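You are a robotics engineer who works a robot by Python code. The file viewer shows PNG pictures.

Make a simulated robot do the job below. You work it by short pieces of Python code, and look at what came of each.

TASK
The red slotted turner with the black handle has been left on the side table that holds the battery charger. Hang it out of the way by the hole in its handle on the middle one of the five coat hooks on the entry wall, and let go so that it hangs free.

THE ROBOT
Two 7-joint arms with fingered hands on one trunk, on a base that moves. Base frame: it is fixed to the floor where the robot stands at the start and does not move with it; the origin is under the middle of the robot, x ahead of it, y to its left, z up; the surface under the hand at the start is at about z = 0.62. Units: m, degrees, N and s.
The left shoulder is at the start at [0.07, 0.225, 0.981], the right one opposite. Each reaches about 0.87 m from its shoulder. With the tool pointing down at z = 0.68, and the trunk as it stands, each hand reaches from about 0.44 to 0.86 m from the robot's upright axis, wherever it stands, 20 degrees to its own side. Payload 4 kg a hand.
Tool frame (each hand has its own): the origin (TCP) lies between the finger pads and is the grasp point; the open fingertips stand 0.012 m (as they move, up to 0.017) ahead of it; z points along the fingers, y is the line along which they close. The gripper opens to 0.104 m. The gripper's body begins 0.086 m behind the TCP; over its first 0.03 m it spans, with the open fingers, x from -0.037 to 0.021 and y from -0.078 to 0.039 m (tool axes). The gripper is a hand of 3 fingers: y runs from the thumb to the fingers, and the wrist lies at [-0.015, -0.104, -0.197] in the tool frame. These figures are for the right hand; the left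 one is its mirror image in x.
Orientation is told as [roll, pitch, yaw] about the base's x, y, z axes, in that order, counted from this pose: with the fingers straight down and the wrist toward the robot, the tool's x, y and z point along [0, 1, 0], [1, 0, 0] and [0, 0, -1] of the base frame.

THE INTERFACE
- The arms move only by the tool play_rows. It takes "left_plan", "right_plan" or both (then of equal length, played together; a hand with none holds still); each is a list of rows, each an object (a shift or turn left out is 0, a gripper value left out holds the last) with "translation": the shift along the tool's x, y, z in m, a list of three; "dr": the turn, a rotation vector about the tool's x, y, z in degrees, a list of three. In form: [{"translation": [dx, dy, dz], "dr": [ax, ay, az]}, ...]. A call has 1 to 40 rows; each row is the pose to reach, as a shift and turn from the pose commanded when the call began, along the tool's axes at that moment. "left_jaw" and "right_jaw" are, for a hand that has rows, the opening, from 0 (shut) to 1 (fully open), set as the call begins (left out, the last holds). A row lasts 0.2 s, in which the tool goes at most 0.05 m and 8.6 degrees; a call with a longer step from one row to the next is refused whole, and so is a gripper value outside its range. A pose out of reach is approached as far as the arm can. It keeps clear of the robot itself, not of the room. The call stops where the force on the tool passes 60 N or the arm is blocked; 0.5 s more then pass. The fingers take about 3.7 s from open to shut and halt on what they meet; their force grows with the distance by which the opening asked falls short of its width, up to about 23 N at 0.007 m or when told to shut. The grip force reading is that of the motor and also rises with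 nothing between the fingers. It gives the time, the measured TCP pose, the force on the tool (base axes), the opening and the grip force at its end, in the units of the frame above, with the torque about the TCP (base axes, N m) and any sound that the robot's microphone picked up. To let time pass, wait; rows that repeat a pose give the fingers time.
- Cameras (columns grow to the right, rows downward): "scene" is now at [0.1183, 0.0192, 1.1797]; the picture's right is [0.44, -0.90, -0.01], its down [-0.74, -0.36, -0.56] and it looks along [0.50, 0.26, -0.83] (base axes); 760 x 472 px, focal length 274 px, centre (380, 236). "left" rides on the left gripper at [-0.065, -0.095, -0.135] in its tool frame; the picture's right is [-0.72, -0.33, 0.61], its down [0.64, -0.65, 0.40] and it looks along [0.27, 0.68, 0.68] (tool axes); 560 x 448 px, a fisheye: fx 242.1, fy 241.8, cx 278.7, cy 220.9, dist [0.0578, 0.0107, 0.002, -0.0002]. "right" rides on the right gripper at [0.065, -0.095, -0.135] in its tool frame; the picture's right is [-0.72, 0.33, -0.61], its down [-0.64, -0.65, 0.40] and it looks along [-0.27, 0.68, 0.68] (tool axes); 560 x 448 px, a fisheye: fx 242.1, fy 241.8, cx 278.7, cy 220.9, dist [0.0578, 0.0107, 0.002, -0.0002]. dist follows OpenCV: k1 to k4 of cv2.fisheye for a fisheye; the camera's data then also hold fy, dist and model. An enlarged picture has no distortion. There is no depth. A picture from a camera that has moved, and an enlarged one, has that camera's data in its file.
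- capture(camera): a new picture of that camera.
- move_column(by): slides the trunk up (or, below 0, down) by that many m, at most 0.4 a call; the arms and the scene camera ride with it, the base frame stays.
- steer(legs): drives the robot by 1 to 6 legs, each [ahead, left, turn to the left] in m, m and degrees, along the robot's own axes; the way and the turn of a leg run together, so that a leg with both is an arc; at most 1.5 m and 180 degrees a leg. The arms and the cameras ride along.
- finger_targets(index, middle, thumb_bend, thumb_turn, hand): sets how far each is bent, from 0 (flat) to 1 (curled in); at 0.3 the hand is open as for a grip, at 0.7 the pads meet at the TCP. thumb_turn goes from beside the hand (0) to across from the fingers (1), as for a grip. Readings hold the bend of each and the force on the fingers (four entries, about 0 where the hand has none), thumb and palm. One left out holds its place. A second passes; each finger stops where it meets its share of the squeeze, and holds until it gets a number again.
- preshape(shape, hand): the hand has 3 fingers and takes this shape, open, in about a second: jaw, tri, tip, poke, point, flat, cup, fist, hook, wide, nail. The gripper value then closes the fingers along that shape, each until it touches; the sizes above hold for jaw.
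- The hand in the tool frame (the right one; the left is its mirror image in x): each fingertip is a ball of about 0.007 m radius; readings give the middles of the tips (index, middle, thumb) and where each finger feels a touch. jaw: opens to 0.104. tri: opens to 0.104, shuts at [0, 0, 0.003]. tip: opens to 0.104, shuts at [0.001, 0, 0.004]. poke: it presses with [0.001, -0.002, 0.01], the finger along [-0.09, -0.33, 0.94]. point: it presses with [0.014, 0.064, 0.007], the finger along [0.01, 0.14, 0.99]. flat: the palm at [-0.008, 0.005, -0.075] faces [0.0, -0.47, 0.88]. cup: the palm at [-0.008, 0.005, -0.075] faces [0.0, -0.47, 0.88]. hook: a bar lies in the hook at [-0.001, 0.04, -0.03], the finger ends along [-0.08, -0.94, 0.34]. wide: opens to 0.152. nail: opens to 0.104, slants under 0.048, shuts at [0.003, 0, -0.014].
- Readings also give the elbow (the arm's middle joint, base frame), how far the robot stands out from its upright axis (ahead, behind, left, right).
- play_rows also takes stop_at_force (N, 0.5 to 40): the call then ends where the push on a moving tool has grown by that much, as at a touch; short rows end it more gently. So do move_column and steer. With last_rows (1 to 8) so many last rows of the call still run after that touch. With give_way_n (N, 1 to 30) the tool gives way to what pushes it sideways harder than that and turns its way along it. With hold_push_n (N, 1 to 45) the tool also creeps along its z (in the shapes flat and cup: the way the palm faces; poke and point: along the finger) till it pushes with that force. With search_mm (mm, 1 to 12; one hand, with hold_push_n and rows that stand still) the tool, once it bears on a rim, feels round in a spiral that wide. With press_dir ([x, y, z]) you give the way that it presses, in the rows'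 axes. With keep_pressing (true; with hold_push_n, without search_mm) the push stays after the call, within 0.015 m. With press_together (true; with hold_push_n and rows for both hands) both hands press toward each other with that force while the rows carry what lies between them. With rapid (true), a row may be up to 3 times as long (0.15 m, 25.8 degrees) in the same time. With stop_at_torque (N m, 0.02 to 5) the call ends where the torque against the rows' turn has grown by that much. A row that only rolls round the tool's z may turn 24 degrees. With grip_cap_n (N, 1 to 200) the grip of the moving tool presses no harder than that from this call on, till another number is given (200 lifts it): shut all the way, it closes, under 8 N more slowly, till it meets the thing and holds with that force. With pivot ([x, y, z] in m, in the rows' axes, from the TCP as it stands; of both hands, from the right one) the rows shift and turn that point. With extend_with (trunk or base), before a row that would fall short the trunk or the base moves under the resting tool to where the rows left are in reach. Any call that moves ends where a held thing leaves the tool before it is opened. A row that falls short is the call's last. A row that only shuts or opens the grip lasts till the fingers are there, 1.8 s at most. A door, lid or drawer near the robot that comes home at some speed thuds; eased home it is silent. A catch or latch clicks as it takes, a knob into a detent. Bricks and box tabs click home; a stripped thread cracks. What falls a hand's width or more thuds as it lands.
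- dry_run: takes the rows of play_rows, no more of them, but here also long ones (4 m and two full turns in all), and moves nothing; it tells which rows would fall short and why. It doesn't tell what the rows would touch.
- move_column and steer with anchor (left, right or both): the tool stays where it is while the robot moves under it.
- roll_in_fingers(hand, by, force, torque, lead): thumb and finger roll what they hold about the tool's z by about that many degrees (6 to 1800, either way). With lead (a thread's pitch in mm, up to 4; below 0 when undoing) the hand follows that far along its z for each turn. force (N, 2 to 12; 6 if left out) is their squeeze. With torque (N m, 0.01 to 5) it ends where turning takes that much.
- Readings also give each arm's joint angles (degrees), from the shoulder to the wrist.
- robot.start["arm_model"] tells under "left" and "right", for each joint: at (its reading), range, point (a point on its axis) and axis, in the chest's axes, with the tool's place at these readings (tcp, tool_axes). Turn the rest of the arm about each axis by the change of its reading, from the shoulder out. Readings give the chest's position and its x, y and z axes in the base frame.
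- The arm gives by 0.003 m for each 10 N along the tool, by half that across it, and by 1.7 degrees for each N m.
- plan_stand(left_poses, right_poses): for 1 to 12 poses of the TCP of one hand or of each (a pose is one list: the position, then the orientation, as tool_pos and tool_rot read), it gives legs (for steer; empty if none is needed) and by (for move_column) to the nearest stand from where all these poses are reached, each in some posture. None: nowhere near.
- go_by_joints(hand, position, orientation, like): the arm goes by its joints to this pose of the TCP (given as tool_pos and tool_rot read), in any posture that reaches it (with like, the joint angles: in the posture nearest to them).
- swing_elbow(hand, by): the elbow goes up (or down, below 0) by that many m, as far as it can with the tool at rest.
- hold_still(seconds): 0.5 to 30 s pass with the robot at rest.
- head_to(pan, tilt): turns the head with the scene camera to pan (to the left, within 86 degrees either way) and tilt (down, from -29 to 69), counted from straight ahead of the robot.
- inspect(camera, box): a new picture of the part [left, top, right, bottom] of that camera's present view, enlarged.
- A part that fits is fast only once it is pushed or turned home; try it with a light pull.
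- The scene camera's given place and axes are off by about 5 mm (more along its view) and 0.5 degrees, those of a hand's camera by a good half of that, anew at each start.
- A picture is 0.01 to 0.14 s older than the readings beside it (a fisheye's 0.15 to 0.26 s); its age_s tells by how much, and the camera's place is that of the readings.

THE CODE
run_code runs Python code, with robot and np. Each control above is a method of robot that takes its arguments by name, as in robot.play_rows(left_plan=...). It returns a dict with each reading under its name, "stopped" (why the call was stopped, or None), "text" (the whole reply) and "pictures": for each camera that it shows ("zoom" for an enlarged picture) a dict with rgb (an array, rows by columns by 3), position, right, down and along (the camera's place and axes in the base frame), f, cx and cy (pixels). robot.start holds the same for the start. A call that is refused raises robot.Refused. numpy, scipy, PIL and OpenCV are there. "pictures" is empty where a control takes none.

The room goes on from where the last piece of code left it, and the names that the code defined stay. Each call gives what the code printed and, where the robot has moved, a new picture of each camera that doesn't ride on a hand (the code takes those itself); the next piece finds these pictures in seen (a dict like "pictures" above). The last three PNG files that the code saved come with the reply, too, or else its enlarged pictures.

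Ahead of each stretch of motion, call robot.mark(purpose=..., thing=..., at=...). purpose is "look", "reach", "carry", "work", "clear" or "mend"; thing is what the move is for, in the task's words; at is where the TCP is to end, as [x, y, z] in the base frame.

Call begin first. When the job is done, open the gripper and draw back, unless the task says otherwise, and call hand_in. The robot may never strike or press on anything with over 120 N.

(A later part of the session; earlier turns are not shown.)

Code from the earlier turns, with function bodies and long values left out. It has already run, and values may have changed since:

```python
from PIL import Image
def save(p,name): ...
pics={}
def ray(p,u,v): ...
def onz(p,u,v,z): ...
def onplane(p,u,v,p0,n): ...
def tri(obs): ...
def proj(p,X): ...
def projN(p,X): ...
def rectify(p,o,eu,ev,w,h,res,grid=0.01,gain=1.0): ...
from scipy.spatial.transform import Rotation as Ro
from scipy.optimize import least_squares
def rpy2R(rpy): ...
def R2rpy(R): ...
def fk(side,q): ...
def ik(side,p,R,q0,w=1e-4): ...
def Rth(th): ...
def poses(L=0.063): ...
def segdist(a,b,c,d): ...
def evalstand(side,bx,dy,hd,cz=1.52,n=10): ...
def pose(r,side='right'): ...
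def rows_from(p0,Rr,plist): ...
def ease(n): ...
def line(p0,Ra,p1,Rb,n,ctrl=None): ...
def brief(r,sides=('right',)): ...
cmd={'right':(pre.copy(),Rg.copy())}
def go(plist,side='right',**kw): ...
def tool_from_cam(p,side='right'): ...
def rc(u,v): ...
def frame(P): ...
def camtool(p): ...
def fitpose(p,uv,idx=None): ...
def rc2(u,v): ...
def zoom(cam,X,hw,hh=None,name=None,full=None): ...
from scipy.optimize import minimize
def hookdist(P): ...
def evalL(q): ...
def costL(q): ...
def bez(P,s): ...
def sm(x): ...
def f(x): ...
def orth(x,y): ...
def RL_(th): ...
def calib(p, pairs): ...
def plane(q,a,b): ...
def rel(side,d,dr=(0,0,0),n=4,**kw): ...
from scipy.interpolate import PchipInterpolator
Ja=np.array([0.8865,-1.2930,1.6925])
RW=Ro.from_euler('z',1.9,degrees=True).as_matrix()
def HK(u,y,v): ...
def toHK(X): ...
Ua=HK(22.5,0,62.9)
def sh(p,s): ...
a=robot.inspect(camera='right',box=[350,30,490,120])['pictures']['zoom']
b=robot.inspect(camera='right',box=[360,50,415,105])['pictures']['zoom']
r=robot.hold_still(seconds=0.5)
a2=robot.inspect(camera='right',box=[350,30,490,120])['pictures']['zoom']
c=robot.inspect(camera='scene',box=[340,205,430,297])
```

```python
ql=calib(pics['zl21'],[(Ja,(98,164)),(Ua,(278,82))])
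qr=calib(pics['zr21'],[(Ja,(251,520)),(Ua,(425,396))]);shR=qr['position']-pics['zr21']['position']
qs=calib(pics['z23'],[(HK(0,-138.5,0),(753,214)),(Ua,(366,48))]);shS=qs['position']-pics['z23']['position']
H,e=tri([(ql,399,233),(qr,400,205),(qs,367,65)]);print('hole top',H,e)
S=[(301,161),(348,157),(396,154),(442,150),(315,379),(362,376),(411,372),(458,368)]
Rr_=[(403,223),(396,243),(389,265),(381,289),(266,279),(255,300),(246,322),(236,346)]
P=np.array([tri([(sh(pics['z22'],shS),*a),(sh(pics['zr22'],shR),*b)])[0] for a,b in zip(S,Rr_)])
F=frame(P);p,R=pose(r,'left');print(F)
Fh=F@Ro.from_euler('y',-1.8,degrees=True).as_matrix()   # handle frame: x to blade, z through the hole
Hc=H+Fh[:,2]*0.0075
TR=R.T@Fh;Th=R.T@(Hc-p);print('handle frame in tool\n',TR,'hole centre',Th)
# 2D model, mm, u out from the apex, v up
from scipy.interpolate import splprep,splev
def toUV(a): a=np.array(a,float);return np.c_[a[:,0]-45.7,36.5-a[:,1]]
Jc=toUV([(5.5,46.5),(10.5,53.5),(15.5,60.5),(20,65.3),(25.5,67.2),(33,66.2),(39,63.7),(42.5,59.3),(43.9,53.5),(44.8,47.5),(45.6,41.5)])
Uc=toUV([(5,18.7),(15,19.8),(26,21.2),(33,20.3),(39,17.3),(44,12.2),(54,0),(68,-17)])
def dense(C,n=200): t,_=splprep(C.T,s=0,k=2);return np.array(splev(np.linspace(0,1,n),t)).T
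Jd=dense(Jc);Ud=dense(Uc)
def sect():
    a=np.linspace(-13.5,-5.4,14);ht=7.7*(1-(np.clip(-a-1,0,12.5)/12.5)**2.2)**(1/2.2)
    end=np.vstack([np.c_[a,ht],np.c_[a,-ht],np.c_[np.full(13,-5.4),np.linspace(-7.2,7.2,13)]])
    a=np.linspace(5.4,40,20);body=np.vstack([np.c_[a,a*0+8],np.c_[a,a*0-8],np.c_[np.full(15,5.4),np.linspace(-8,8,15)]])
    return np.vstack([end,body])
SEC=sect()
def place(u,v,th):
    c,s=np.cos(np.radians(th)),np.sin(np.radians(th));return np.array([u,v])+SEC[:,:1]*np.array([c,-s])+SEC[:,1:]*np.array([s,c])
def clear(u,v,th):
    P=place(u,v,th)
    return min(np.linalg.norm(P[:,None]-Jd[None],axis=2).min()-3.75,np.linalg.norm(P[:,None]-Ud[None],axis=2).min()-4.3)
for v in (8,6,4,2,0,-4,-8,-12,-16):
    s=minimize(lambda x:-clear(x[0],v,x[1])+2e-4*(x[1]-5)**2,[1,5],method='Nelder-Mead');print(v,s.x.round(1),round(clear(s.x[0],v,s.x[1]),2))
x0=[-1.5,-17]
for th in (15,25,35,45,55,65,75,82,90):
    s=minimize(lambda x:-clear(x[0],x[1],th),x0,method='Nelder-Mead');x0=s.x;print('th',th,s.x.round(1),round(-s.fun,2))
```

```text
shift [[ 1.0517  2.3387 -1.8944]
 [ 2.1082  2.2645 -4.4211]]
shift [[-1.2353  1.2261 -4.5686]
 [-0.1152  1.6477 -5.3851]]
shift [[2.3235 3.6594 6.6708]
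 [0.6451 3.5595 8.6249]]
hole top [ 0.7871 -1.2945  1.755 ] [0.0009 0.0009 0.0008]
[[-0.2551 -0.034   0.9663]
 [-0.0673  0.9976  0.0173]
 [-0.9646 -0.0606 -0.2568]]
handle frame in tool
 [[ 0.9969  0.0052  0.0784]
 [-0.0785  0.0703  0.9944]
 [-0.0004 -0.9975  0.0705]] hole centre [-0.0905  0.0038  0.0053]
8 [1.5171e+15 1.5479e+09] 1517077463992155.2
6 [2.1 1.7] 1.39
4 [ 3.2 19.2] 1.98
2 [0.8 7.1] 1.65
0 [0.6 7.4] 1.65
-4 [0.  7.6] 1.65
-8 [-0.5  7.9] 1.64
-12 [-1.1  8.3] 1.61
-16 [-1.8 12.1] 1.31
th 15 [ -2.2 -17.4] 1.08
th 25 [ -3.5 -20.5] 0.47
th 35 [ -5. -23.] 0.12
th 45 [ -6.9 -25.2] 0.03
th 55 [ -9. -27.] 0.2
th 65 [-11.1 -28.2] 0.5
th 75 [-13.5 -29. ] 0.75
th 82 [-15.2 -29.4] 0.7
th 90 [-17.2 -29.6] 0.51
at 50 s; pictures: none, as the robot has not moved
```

```python
def Fdes(th,yaw=0): return RW@Ro.from_euler('z',yaw,degrees=True).as_matrix()@Rth(th)
def tool_for(Hw,Fw): Rt=Fw@TR.T; return Hw-Rt@Th,Rt
def hole_of(p,R): return p+R@Th,R@TR
H0,F0=hole_of(*cmd['left'])
path=[tool_for(h,f_) for h,f_ in line(H0,F0,HK(34,0,6),Fdes(0),22)]
print(robot.dry_run(left_plan=rows_from(*cmd['left'],path))['text'])
robot.mark(purpose='carry',thing='red slotted turner',at=tool_for(HK(0,0,8),Fdes(2))[0].tolist())
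r=go(path,'left',grip_cap_n=11)
def views(tag,ctr=(8,0,5),show=True):
    X=HK(*ctr)
    a=zoom('left',X,70,70);b=zoom('right',X,45,45);c_=zoom('scene',HK(0,0,12),38,40)
    pics['L'+tag],pics['R'+tag],pics['S'+tag]=a,b,c_
    if show: save(a,'L.png');save(b,'R.png');save(c_,'S.png')
views('1')
```

```text
every row is in reach
left fingertips at the last pose, as now bent (base frame): [[0.766, -1.296, 1.687], [0.75, -1.297, 1.686], [0.76, -1.297, 1.709]]
stopped None clock 54.9
  left tool_pos [0.7607, -1.2941, 1.6973]
  left tool_rot [-46.6, 83.6, 45.5]
  left force [-0.3, -0.6, -1.0]
  left moment [0.03, -0.05, 0.02]
  left gripper_width 0.0086
  left grip_force 11.2
  left finger forces [5.6, 4.4, 0.1, 0.0, 9.4, 0.0]
  left fingertips [[-0.0055, 0.0098, 0.0037], [0.0113, 0.0093, 0.0041], [-0.0002, -0.013, 0.0032]]
  left joint angles [82.1, 41.9, -15.6, 92.0, 105.2, -97.6, 163.9]
  * left_touch [[-0.0055, 0.0037, 0.0042], [0.0105, 0.004, 0.0036], [-0.0001, -0.007, 0.0043]]
  * left joints allow a turn about the tool's z of [130.0, -50.0]
at 55 s; pictures: scene, L.png, R.png, S.png
```

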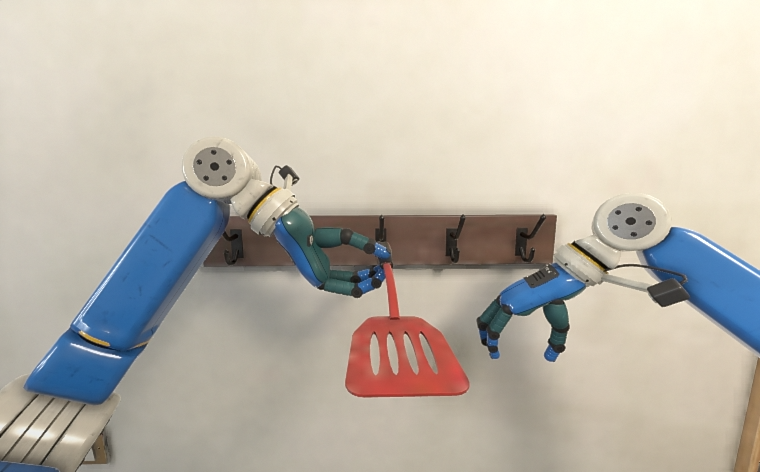

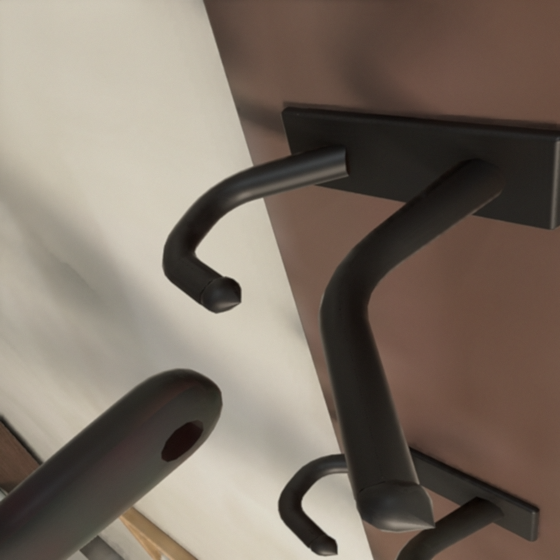

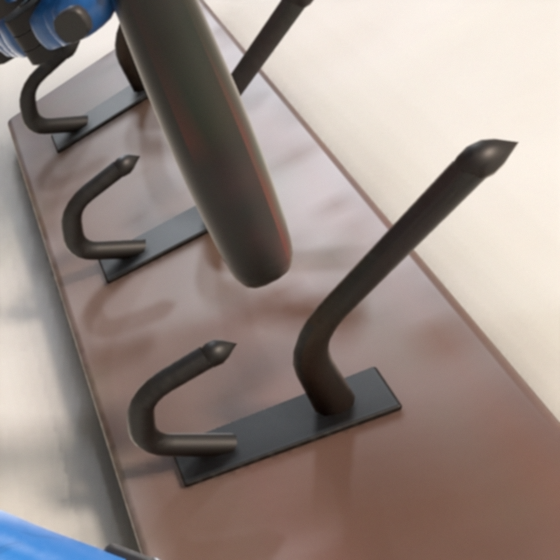

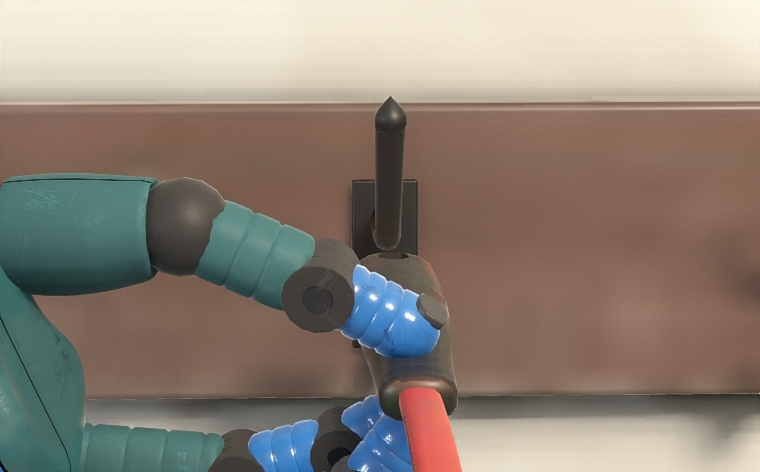

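```python
names=['J','U','TL','TR','BL','BR']
X0=np.array([HK(0,0,0),Ua,HK(-40.7,10.8,30.4),HK(-40.7,-10.8,30.4),HK(-40.7,10.8,-26.6),HK(-40.7,-10.8,-26.6)])
OBS=[(pics['L1'],{'J':(242,301),'U':(437,526),'BL':(286,108),'TL':(556,138),'TR':(553,229)}),
     (pics['R1'],{'J':(237,343),'U':(519,142),'TL':(376,366),'TR':(402,406),'BR':(185,484)}),
     (pics['z4'],{'J':(379,283),'U':(383,50),'TL':(335,149),'TR':(412,149),'BL':(335,346),'BR':(411,346)}),
     (pics['h1'],{'J':(379,313),'U':(384,35),'TL':(333,209),'TR':(413,209),'BL':(333,419),'BR':(412,419)}),
     (pics['zl14'],{'J':(287,303),'TL':(338,51),'TR':(392,129),'BL':(105,232)}),
     (pics['zl9'],{'J':(247,234),'TL':(348,84),'TR':(341,113),'BL':(106,146)})]
def f(x):
    X=X0+np.vstack([np.zeros(3),x[:15].reshape(5,3)])/1000;o_=[]
    for i,(pp,ob) in enumerate(OBS):
        s_=x[15+6*i:18+6*i]/1000;Rq=Ro.from_rotvec(np.radians(x[18+6*i:21+6*i])).as_matrix()
        for k,uv in ob.items():
            o,d=ray(pp,*uv);d=Rq@d;v=X[names.index(k)]-o-s_;o_+=list((v-d*(v@d))*1000/0.25)
        o_+=list(s_*1000/4)+list(x[18+6*i:21+6*i]/0.4)
    return np.array(o_)
s=least_squares(f,np.zeros(15+6*len(OBS)));XH=X0+np.vstack([np.zeros(3),s.x[:15].reshape(5,3)])/1000
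print(np.sqrt(np.mean(s.fun**2)));print(np.array([toHK(x) for x in XH]).round(2));print(s.x[15:].reshape(-1,6).round(2))
CAL={'L':s.x[15:21].copy(),'R':s.x[21:27].copy(),'S':s.x[27:33].copy()}
def fixcam(pp,key,ob=None):
    q=dict(pp);Rq=Ro.from_rotvec(np.radians(CAL[key][3:])).as_matrix()
    for k in ('right','down','along'): q[k]=Rq@pp[k]
    q['position']=pp['position']+CAL[key][:3]/1000
    if ob:
        A=np.eye(3)*(0.25/1.5)**2;b=np.zeros(3)
        for k,uv in ob.items():
            o,d=ray(q,*uv);Mx=np.eye(3)-np.outer(d,d);A+=Mx;b+=Mx@(XH[names.index(k)]-o)
        dd=np.linalg.solve(A,b);q['position']=q['position']+dd;print(key,'shift',(dd*1000).round(2))
    return q
qL=fixcam(pics['L1'],'L',OBS[0][1]);qR=fixcam(pics['R1'],'R',OBS[1][1]);qS=fixcam(pics['S1'],'S',{'U':(390.5,95),'TL':(352,180),'TR':(418,180)})
H,e=tri([(qL,182,441),(qS,394,255)]);print('hole top',toHK(H),e)
eu=-RW[:,0];ev=np.array([0,0,-1.])
def prof(q,y,gain=1.6,u0=-45,v0=40,w=110,h=80):
    im=rectify(q,HK(u0,y,v0),eu,ev,w/1000,h/1000,0.000125,grid=0.005,gain=gain);return im
yy=toHK(H)[1]
Image.fromarray(prof(qR,yy,w=150)).save('pR.png');Image.fromarray(prof(qL,yy,2.0,w=150)).save('pL.png')
print('handle start',toHK(onplane(qS,420,398,HK(143,0,0),RW[:,0])))
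```

```text
0.5290571457634086
[[ -0.     0.     0.  ]
 [ 23.04  -0.04  63.38]
 [-40.16  11.11  30.77]
 [-40.56 -10.65  30.86]
 [-40.62  10.9  -25.8 ]
 [-39.87 -10.85 -25.81]]
[[ 0.74  0.27 -5.04 -0.23  0.01 -0.06]
 [ 0.56  2.1  -2.39 -0.2   0.37  0.27]
 [-1.21  1.02  5.33 -0.03 -0.27  0.23]
 [-2.43  1.72  4.6  -0.08 -0.31  0.11]
 [ 3.93  0.57 -3.14  0.28 -0.16  0.18]
 [ 4.55  0.23 -1.68  0.42 -0.21 -0.07]]
L shift [ 0.02 -0.03 -0.03]
R shift [0.05 0.06 0.01]
S shift [-0.1   0.16 -0.56]
hole top [33.7473 -0.4127 17.9257] [0.0003 0.0003]
handle start [143.      -3.031    4.5751]
at 55 s; pictures: pR.png, pL.png
```

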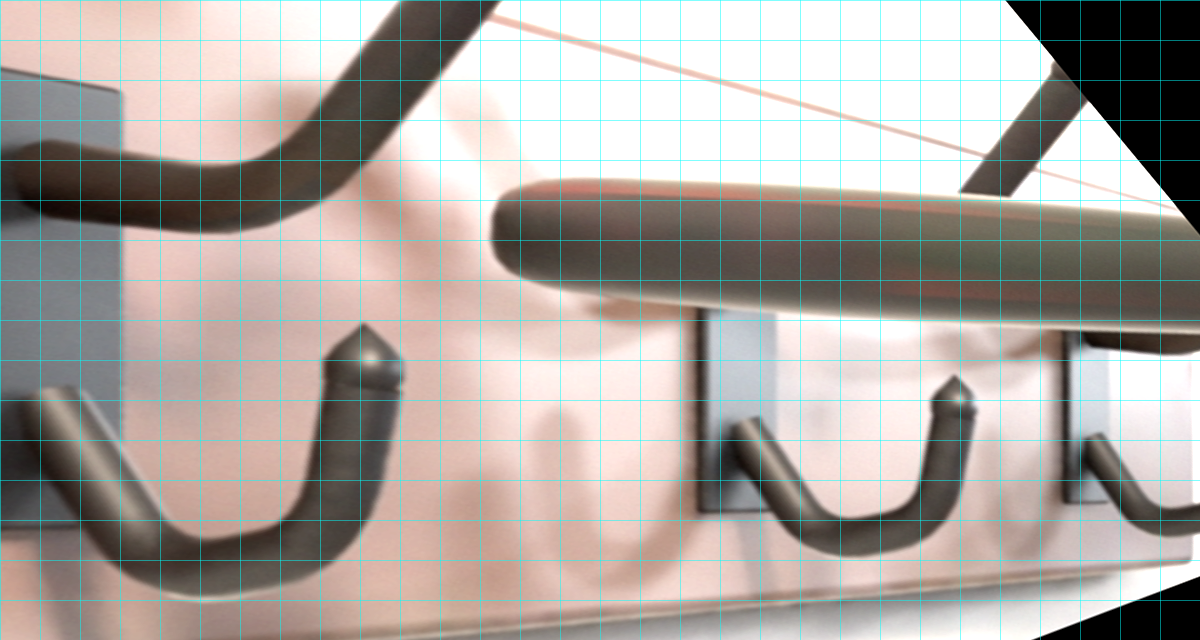

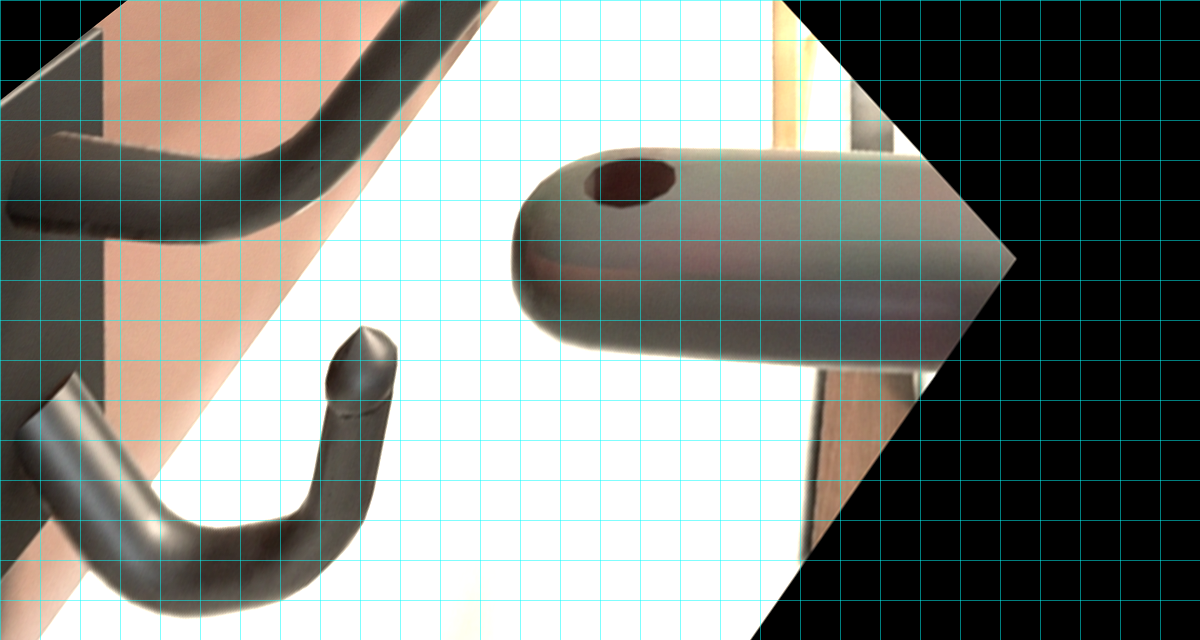

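```python
state={'h':np.array([33.3,-0.4,10.7]),'th':3.7}
def hmove(pts,n,**kw):
    # pts: list of (u,y,v,th) for the hole's centre; moves relative to the state as last measured
    p0,Rr=cmd['left'];h0=HK(*state['h']);lev=p0-hole_of(p0,Rr)[0]+np.array([0,0,0])
    W=np.array([list(state['h'])+[state['th']]]+[list(a) for a in pts],float)
    d=np.r_[0,np.cumsum(np.linalg.norm(np.diff(W,axis=0)*[1,1,1,0.35],axis=1))];d/=d[-1]
    it=PchipInterpolator(d,W);pl=[]
    for s_ in ease(n):
        w=it(min(s_,1));dR=Fdes(w[3])@Fdes(state['th']).T
        pl.append((p0-lev+(HK(*w[:3])-h0)+dR@lev,dR@Rr))
    r=go(pl,'left',**kw)
    state['h']=W[-1,:3].copy();state['th']=W[-1,3];print('cmd',cmd['left'][0])
    return r
Th=np.array([-0.0907,-0.001,0.005])
r=hmove([(18,0,8.2,3.7),(9,0,7.9,3.7)],7)
def profs(tag,y=0,obL=None):
    qL=fixcam(pics['L'+tag],'L',obL);qR=fixcam(pics['R'+tag],'R')
    Image.fromarray(np.hstack([prof(qR,y,w=90,h=85),prof(qL,y,2.0,w=90,h=85)])).save('pRL.png')
views('2',show=False);save(pics['L2'],'L.png');save(pics['S2'],'S.png');profs('2')
```

```text
stopped None clock 56.6
  left tool_pos [0.7837, -1.2919, 1.6931]
  left tool_rot [-47.2, 83.5, 44.8]
  left force [0.4, -0.5, -0.6]
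  left moment [0.03, -0.06, -0.01]
  left gripper_width 0.0086
  left grip_force 10.6
  left finger forces [5.6, 4.4, 0.0, 0.0, 9.2, 0.0]
  left fingertips [[-0.0055, 0.0098, 0.0037], [0.0113, 0.0093, 0.0041], [-0.0002, -0.013, 0.0032]]
  left joint angles [82.6, 41.0, -16.6, 87.4, 104.0, -97.8, 159.7]
  * left_touch [[-0.0062, 0.0048, 0.0041], [0.0112, 0.004, 0.0045], [-0.0003, -0.0068, 0.004]]
  * left joints allow a turn about the tool's z of [130.0, -50.0]
cmd [ 0.7862 -1.2904  1.6927]
at 57 s; pictures: scene, L.png, S.png, pRL.png
```

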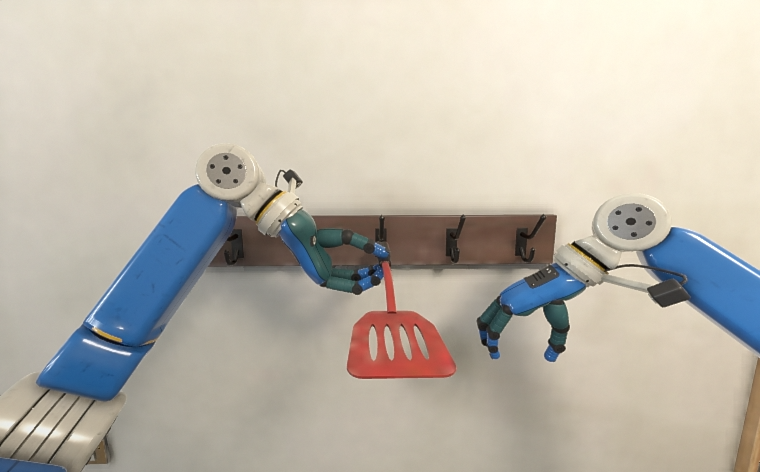

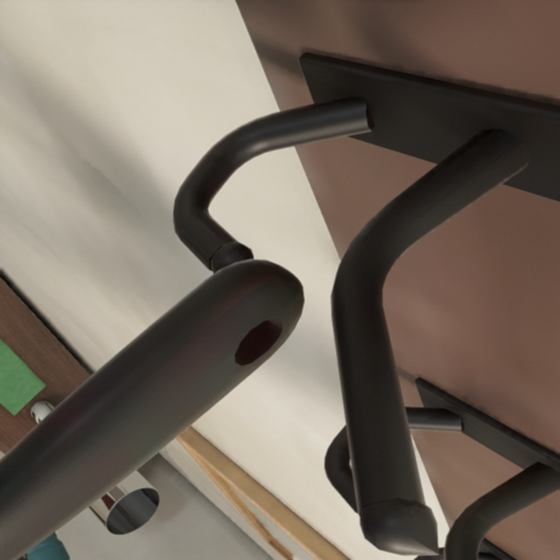

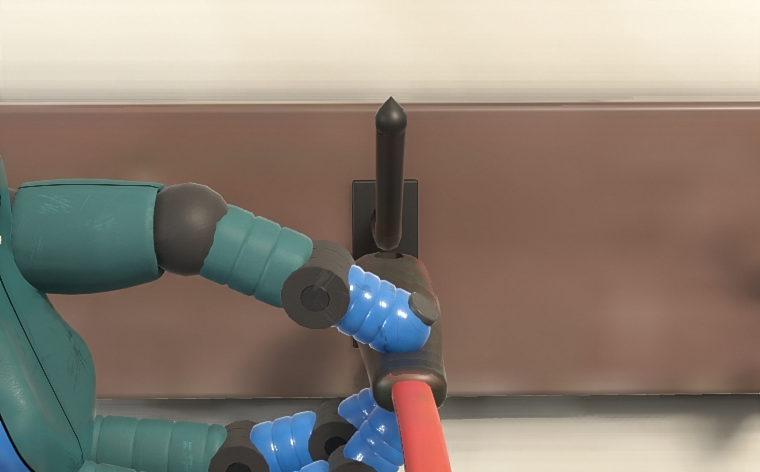

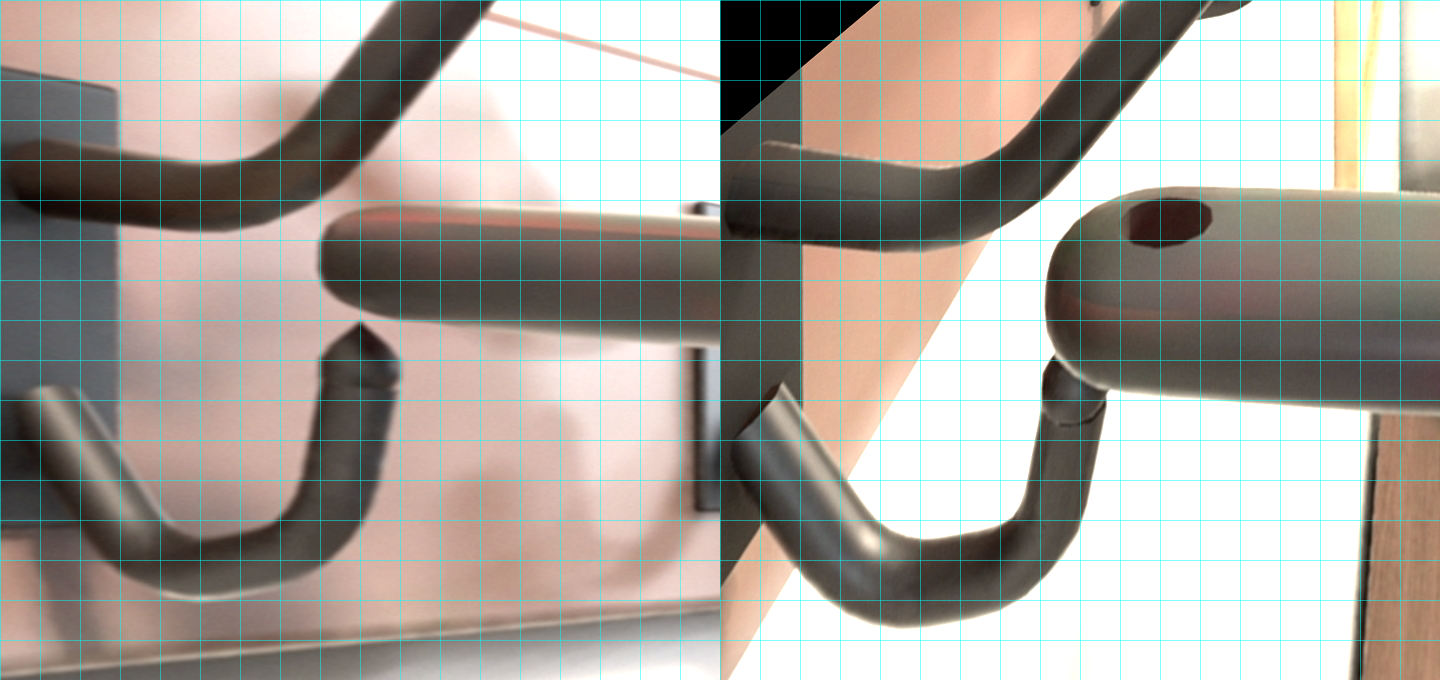

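```python
qS=fixcam(pics['S2'],'S',{'U':(391,95),'TL':(352.5,180),'TR':(418.5,180)})
print(toHK(onplane(qS,392,256,HK(11.6,0,0),RW[:,0])),proj(qS,Ja))
state['h']=np.array([11.2,-0.8,7.15])
r=hmove([(5,0,7.4,3.7),(2.2,0,5.9,3.7)],6)
views('3',show=False);save(pics['L3'],'L.png');profs('3')
a=zoom('scene',HK(0,0,12),24,24,'S3z')
```

```text
S shift [-0.09  0.31 -0.46]
[11.6    -0.5138 14.1519] [389.2279 294.8544]
stopped None clock 58.3
  left tool_pos [0.7924, -1.291, 1.6922]
  left tool_rot [-47.3, 83.5, 44.8]
  left force [0.3, 0.5, -1.1]
  left moment [-0.01, -0.05, 0.01]
  left gripper_width 0.0085
  left grip_force 11.0
  left finger forces [6.0, 4.6, 0.1, 0.0, 9.5, 0.0]
  left fingertips [[-0.0063, 0.0095, 0.0044], [0.0113, 0.0093, 0.0041], [-0.0009, -0.0118, 0.003]]
  left joint angles [82.9, 40.7, -16.9, 85.5, 103.6, -97.9, 158.2]
  * left_touch [[-0.0069, 0.0052, 0.0041], [0.0111, 0.0045, 0.004], [-0.0011, -0.0072, 0.0048]]
  * left joints allow a turn about the tool's z of [130.0, -50.0]
cmd [ 0.7951 -1.2893  1.6915]
at 58 s; pictures: scene, L.png, pRL.png, S3z.png
```

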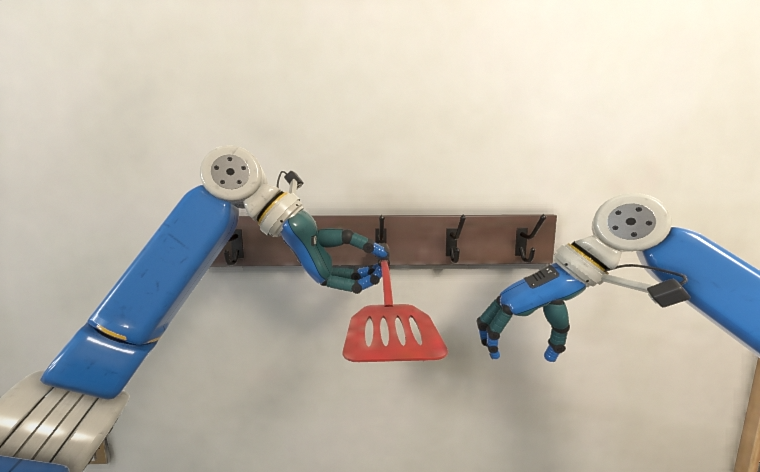

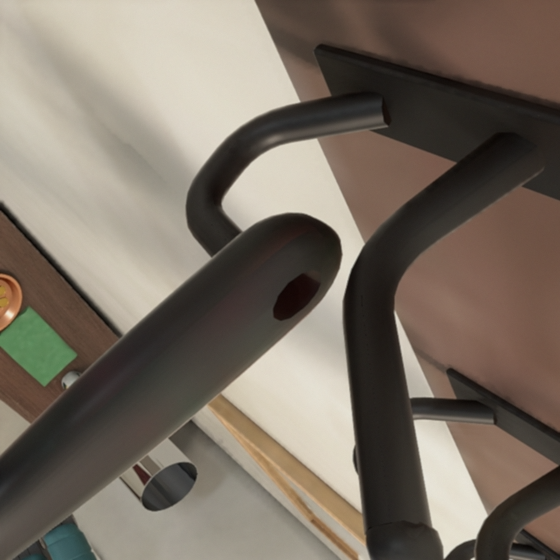

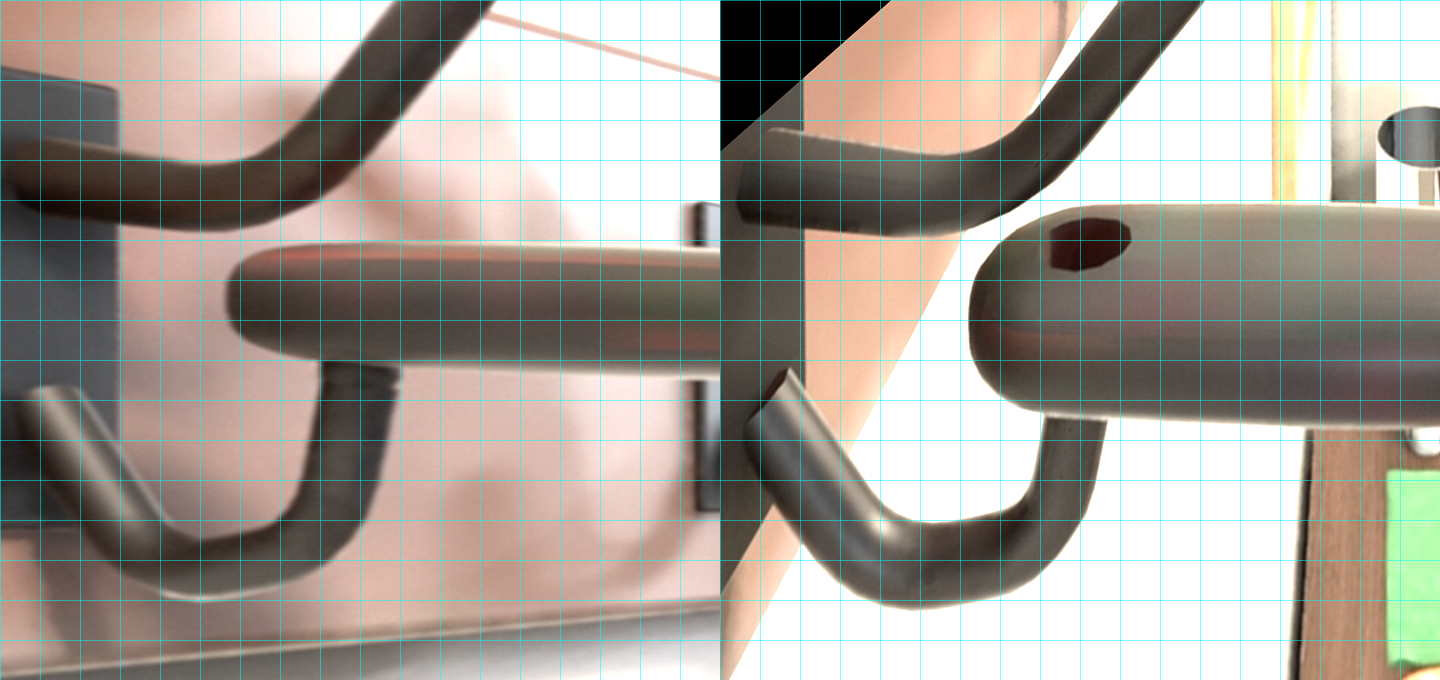

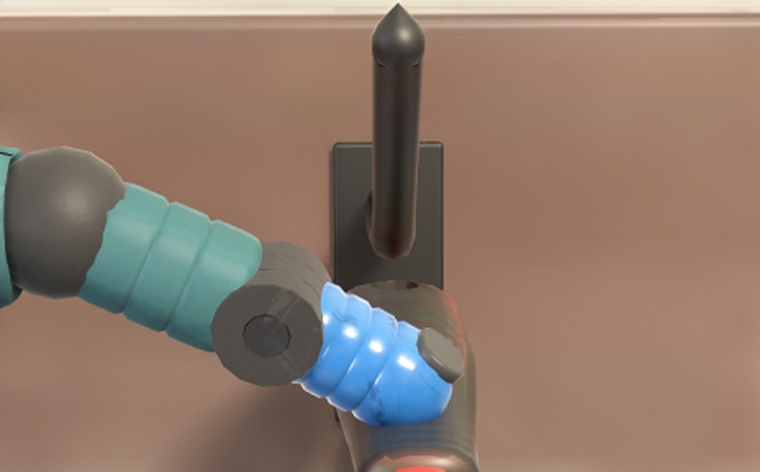

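```python
state['h']=np.array([1.4,-0.3,5.9])
robot.mark(purpose='work',thing='red slotted turner on the middle coat hook',at=tool_for(HK(-14,0,-29),Fdes(78))[0].tolist())
r=hmove([(0.6,0,0,6),(-0.5,0,-8,8),(-1.4,0,-14,11)],8)
views('4',ctr=(5,0,-10),show=False);save(pics['L4'],'L.png');profs('4')
a=zoom('scene',HK(0,0,0),24,24,'S4z')
```

```text
stopped None clock 61.1
  left tool_pos [0.7981, -1.291, 1.6614]
  left tool_rot [-70.0, 77.5, 22.4]
  left force [-3.1, -1.0, -0.7]
  left moment [-0.01, -0.1, -0.04]
  left gripper_width 0.0091
  left grip_force 11.0
  left finger forces [4.4, 6.0, 0.1, 0.0, 10.1, 0.1]
  left fingertips [[-0.0047, 0.0084, 0.0045], [0.0105, 0.0106, 0.0039], [0.0008, -0.0131, 0.0018]]
  left joint angles [77.1, 41.7, -16.9, 92.2, 99.0, -93.4, 153.4]
  * left_touch [[-0.0055, 0.0039, 0.0042], [0.0114, 0.0062, 0.0042], [0.0007, -0.0073, 0.0039]]
  * left joints allow a turn about the tool's z of [120.0, -60.0]
cmd [ 0.7996 -1.2889  1.6602]
at 61 s; pictures: scene, L.png, pRL.png, S4z.png
```

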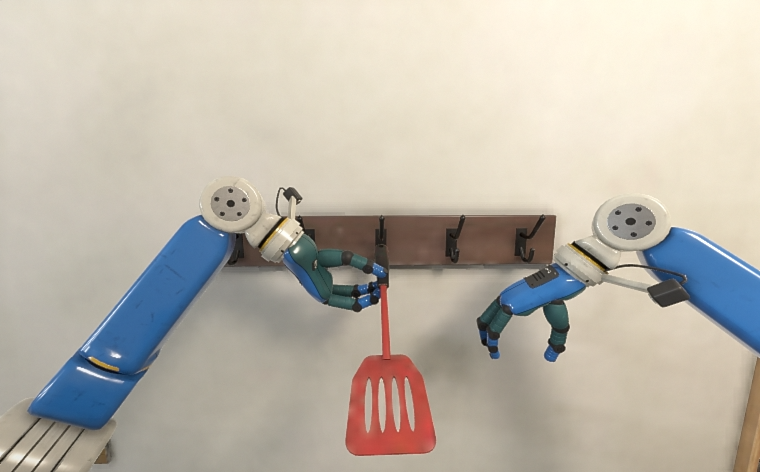

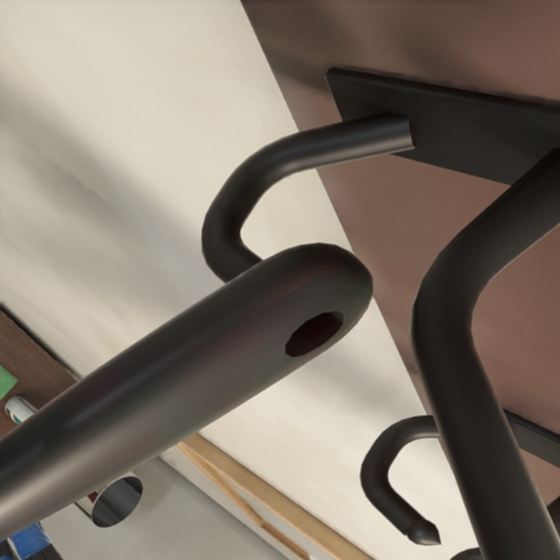

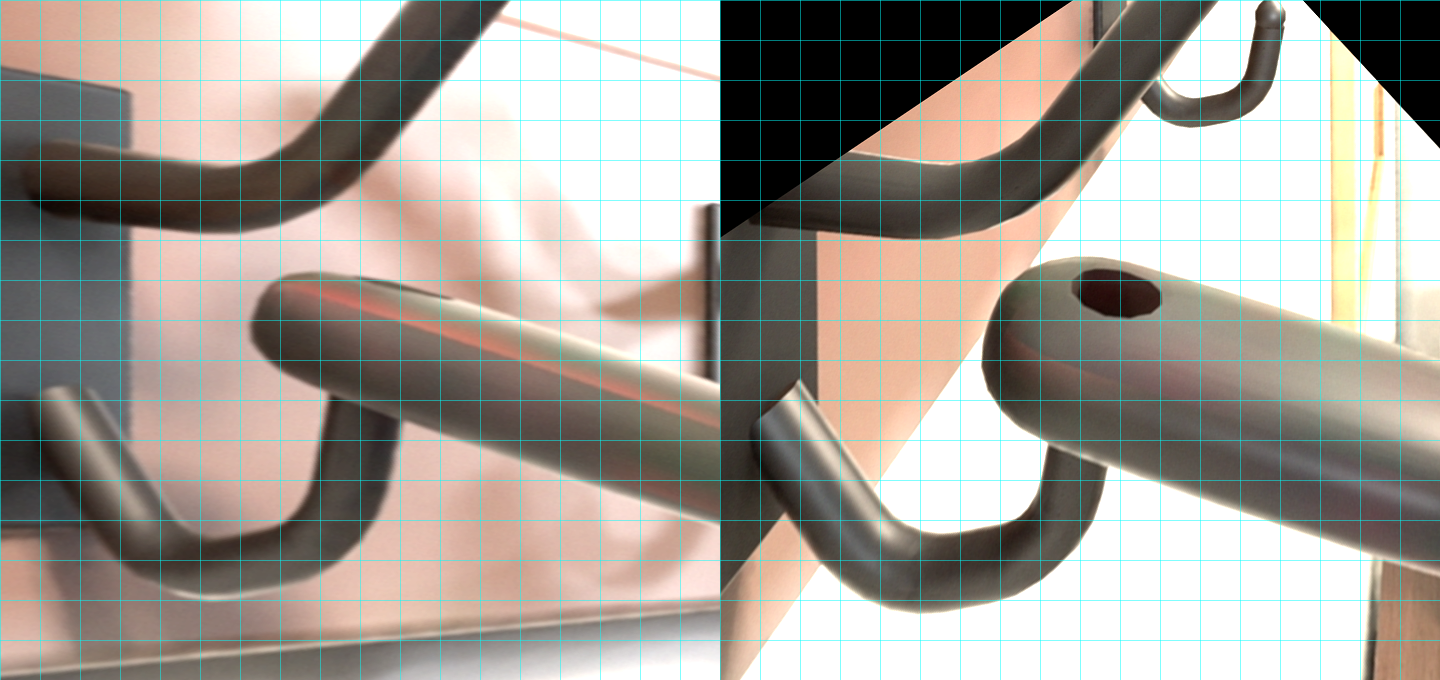

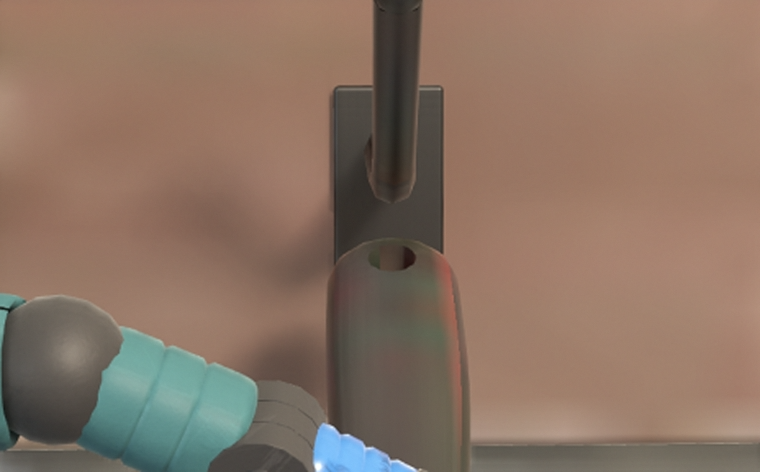

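```python
r=robot.hold_still(seconds=0.6);brief(r,('left',))
views('5',ctr=(5,0,-10),show=False);profs('5')
c=robot.capture(camera='left');pics['l30']=c['pictures']['left'];c=robot.capture(camera='right');pics['r30']=c['pictures']['right']
Image.fromarray(np.hstack([pics['r30']['rgb'],pics['l30']['rgb']])).save('rl.png')
print(toHK(pics['l30']['position']))
a=zoom('right',pics['l30']['position'],40,40,'cam')
```

```text
stopped None clock 61.7
  left tool_pos [0.7981, -1.2914, 1.6616]
  left tool_rot [-70.0, 77.4, 22.4]
  left force [-2.4, -0.8, -1.6]
  left moment [0.03, -0.11, 0.02]
  left gripper_width 0.0091
  left grip_force 11.1
  left finger forces [4.4, 6.0, 0.0, 0.0, 10.0, 0.0]
  left fingertips [[-0.0047, 0.0084, 0.0045], [0.0105, 0.0106, 0.0039], [0.0008, -0.0131, 0.0018]]
  left joint angles [77.2, 41.7, -16.9, 92.2, 99.0, -93.4, 153.4]
  * left_mean force [-2.59, -0.23, -0.95]
  * left_touch [[-0.0047, 0.0036, 0.0038], [0.0118, 0.0066, 0.0043], [0.0003, -0.008, 0.0032]]
  * right_mean force [-0.01, -0.21, 0.07]
[ 46.1422 132.2025  84.5   ]
at 62 s; pictures: scene, pRL.png, rl.png, cam.png
```

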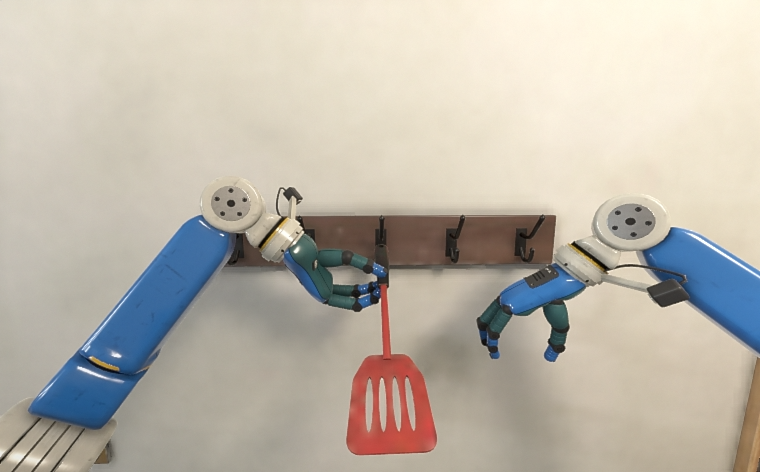

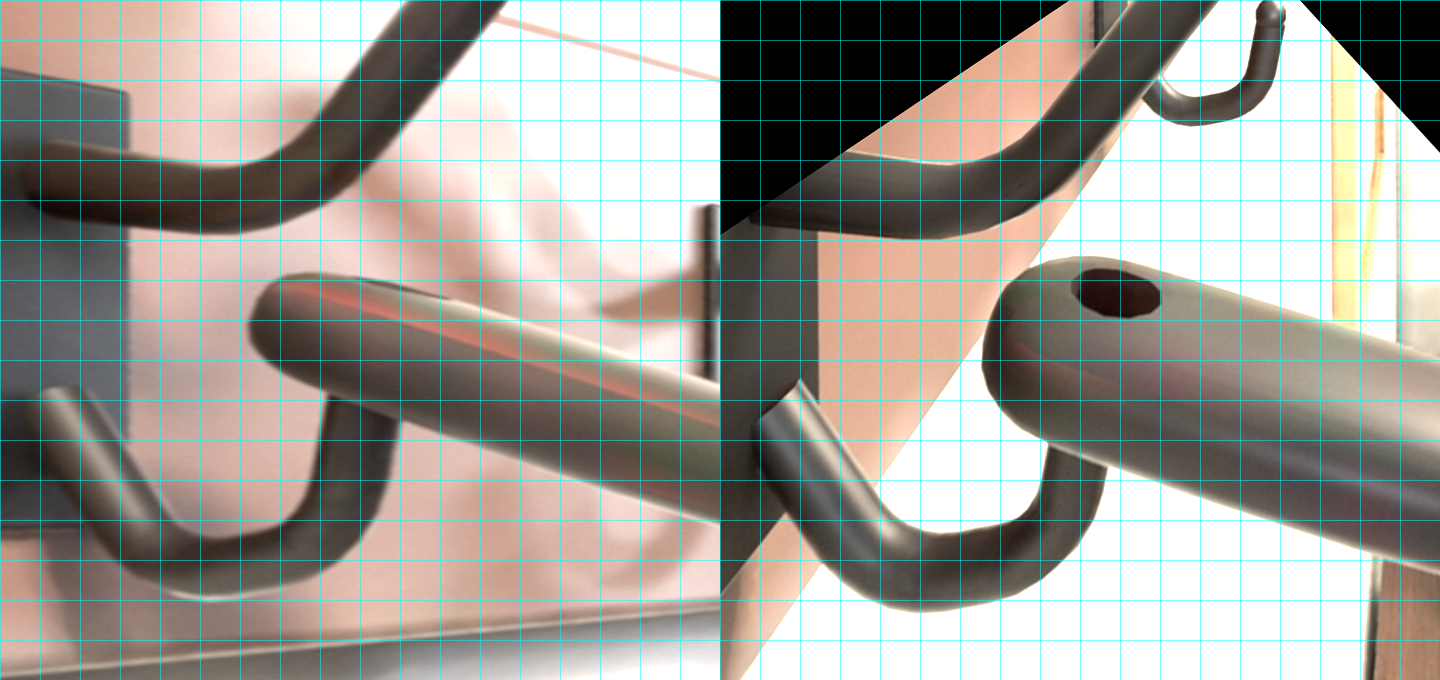

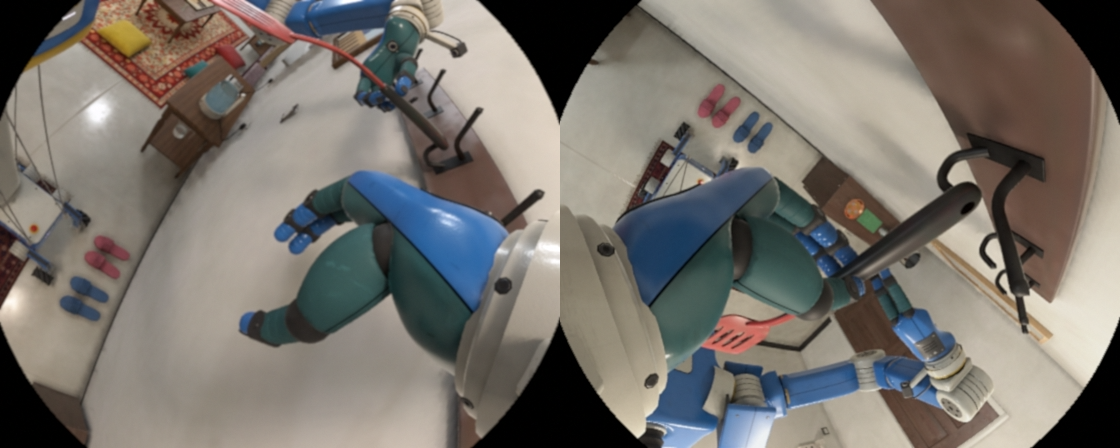

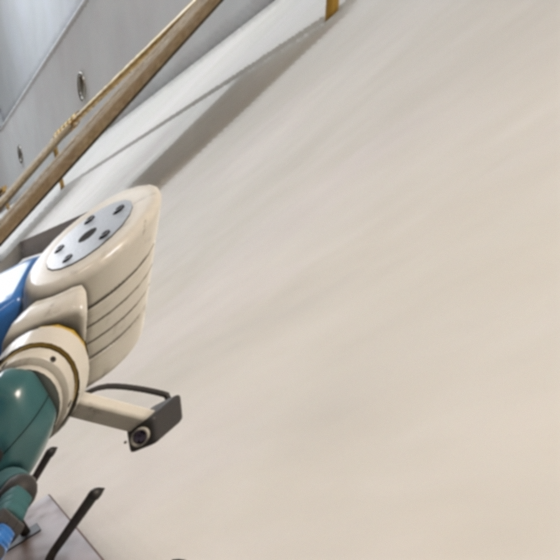

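```python
def hmove2(pts,n,hold=2,**kw):
    p0,Rr=cmd['left'];h0=HK(*state['h']);lev=p0-hole_of(p0,Rr)[0]
    W=np.array([list(state['h'])+[state['th']]]+[list(a) for a in pts],float)
    d=np.r_[0,np.cumsum(np.linalg.norm(np.diff(W,axis=0)*[1,1,1,0.35],axis=1))];d/=d[-1]
    it=PchipInterpolator(d,W);pl=[]
    for s_ in ease(n):
        w=it(min(s_,1));dR=Fdes(w[3])@Fdes(state['th']).T
        pl.append((p0-lev+(HK(*w[:3])-h0)+dR@lev,dR@Rr))
    r=go(pl+[pl[-1]]*hold,'left',**kw)
    state['h']=W[-1,:3].copy();state['th']=W[-1,3];print('cmd',cmd['left'][0])
    return r
state['h']=np.array([-4.9,0,-14.0])
r=hmove2([(-1.5,0,-15,12)],3,hold=3)
views('6',ctr=(5,0,-10),show=False);profs('6')
a=zoom('scene',HK(0,0,-10),24,24,'S4z')
```

```text
stopped None clock 63.5
  left tool_pos [0.7957, -1.2896, 1.6594]
  left tool_rot [-71.5, 76.7, 20.8]
  left force [0.7, 0.3, 0.1]
  left moment [0.01, -0.07, -0.01]
  left gripper_width 0.0082
  left grip_force 10.8
  left finger forces [5.4, 4.3, 0.0, 0.1, 9.1, 0.1]
  left fingertips [[-0.0051, 0.01, 0.0035], [0.0105, 0.0106, 0.0039], [-0.0009, -0.0128, 0.0037]]
  left joint angles [76.5, 41.9, -16.8, 93.7, 98.5, -92.8, 153.4]
  * left_mean force [0.16, 0.14, -0.65]
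  * left_touch [[-0.0051, 0.005, 0.0037], [0.0103, 0.0054, 0.0039], [-0.0017, -0.008, 0.0037]]
  * right_mean force [-0.26, -0.06, 0.18]
  * left joints allow a turn about the tool's z of [120.0, -60.0]
cmd [ 0.7966 -1.289   1.6576]
at 64 s; pictures: scene, pRL.png, S4z.png
```

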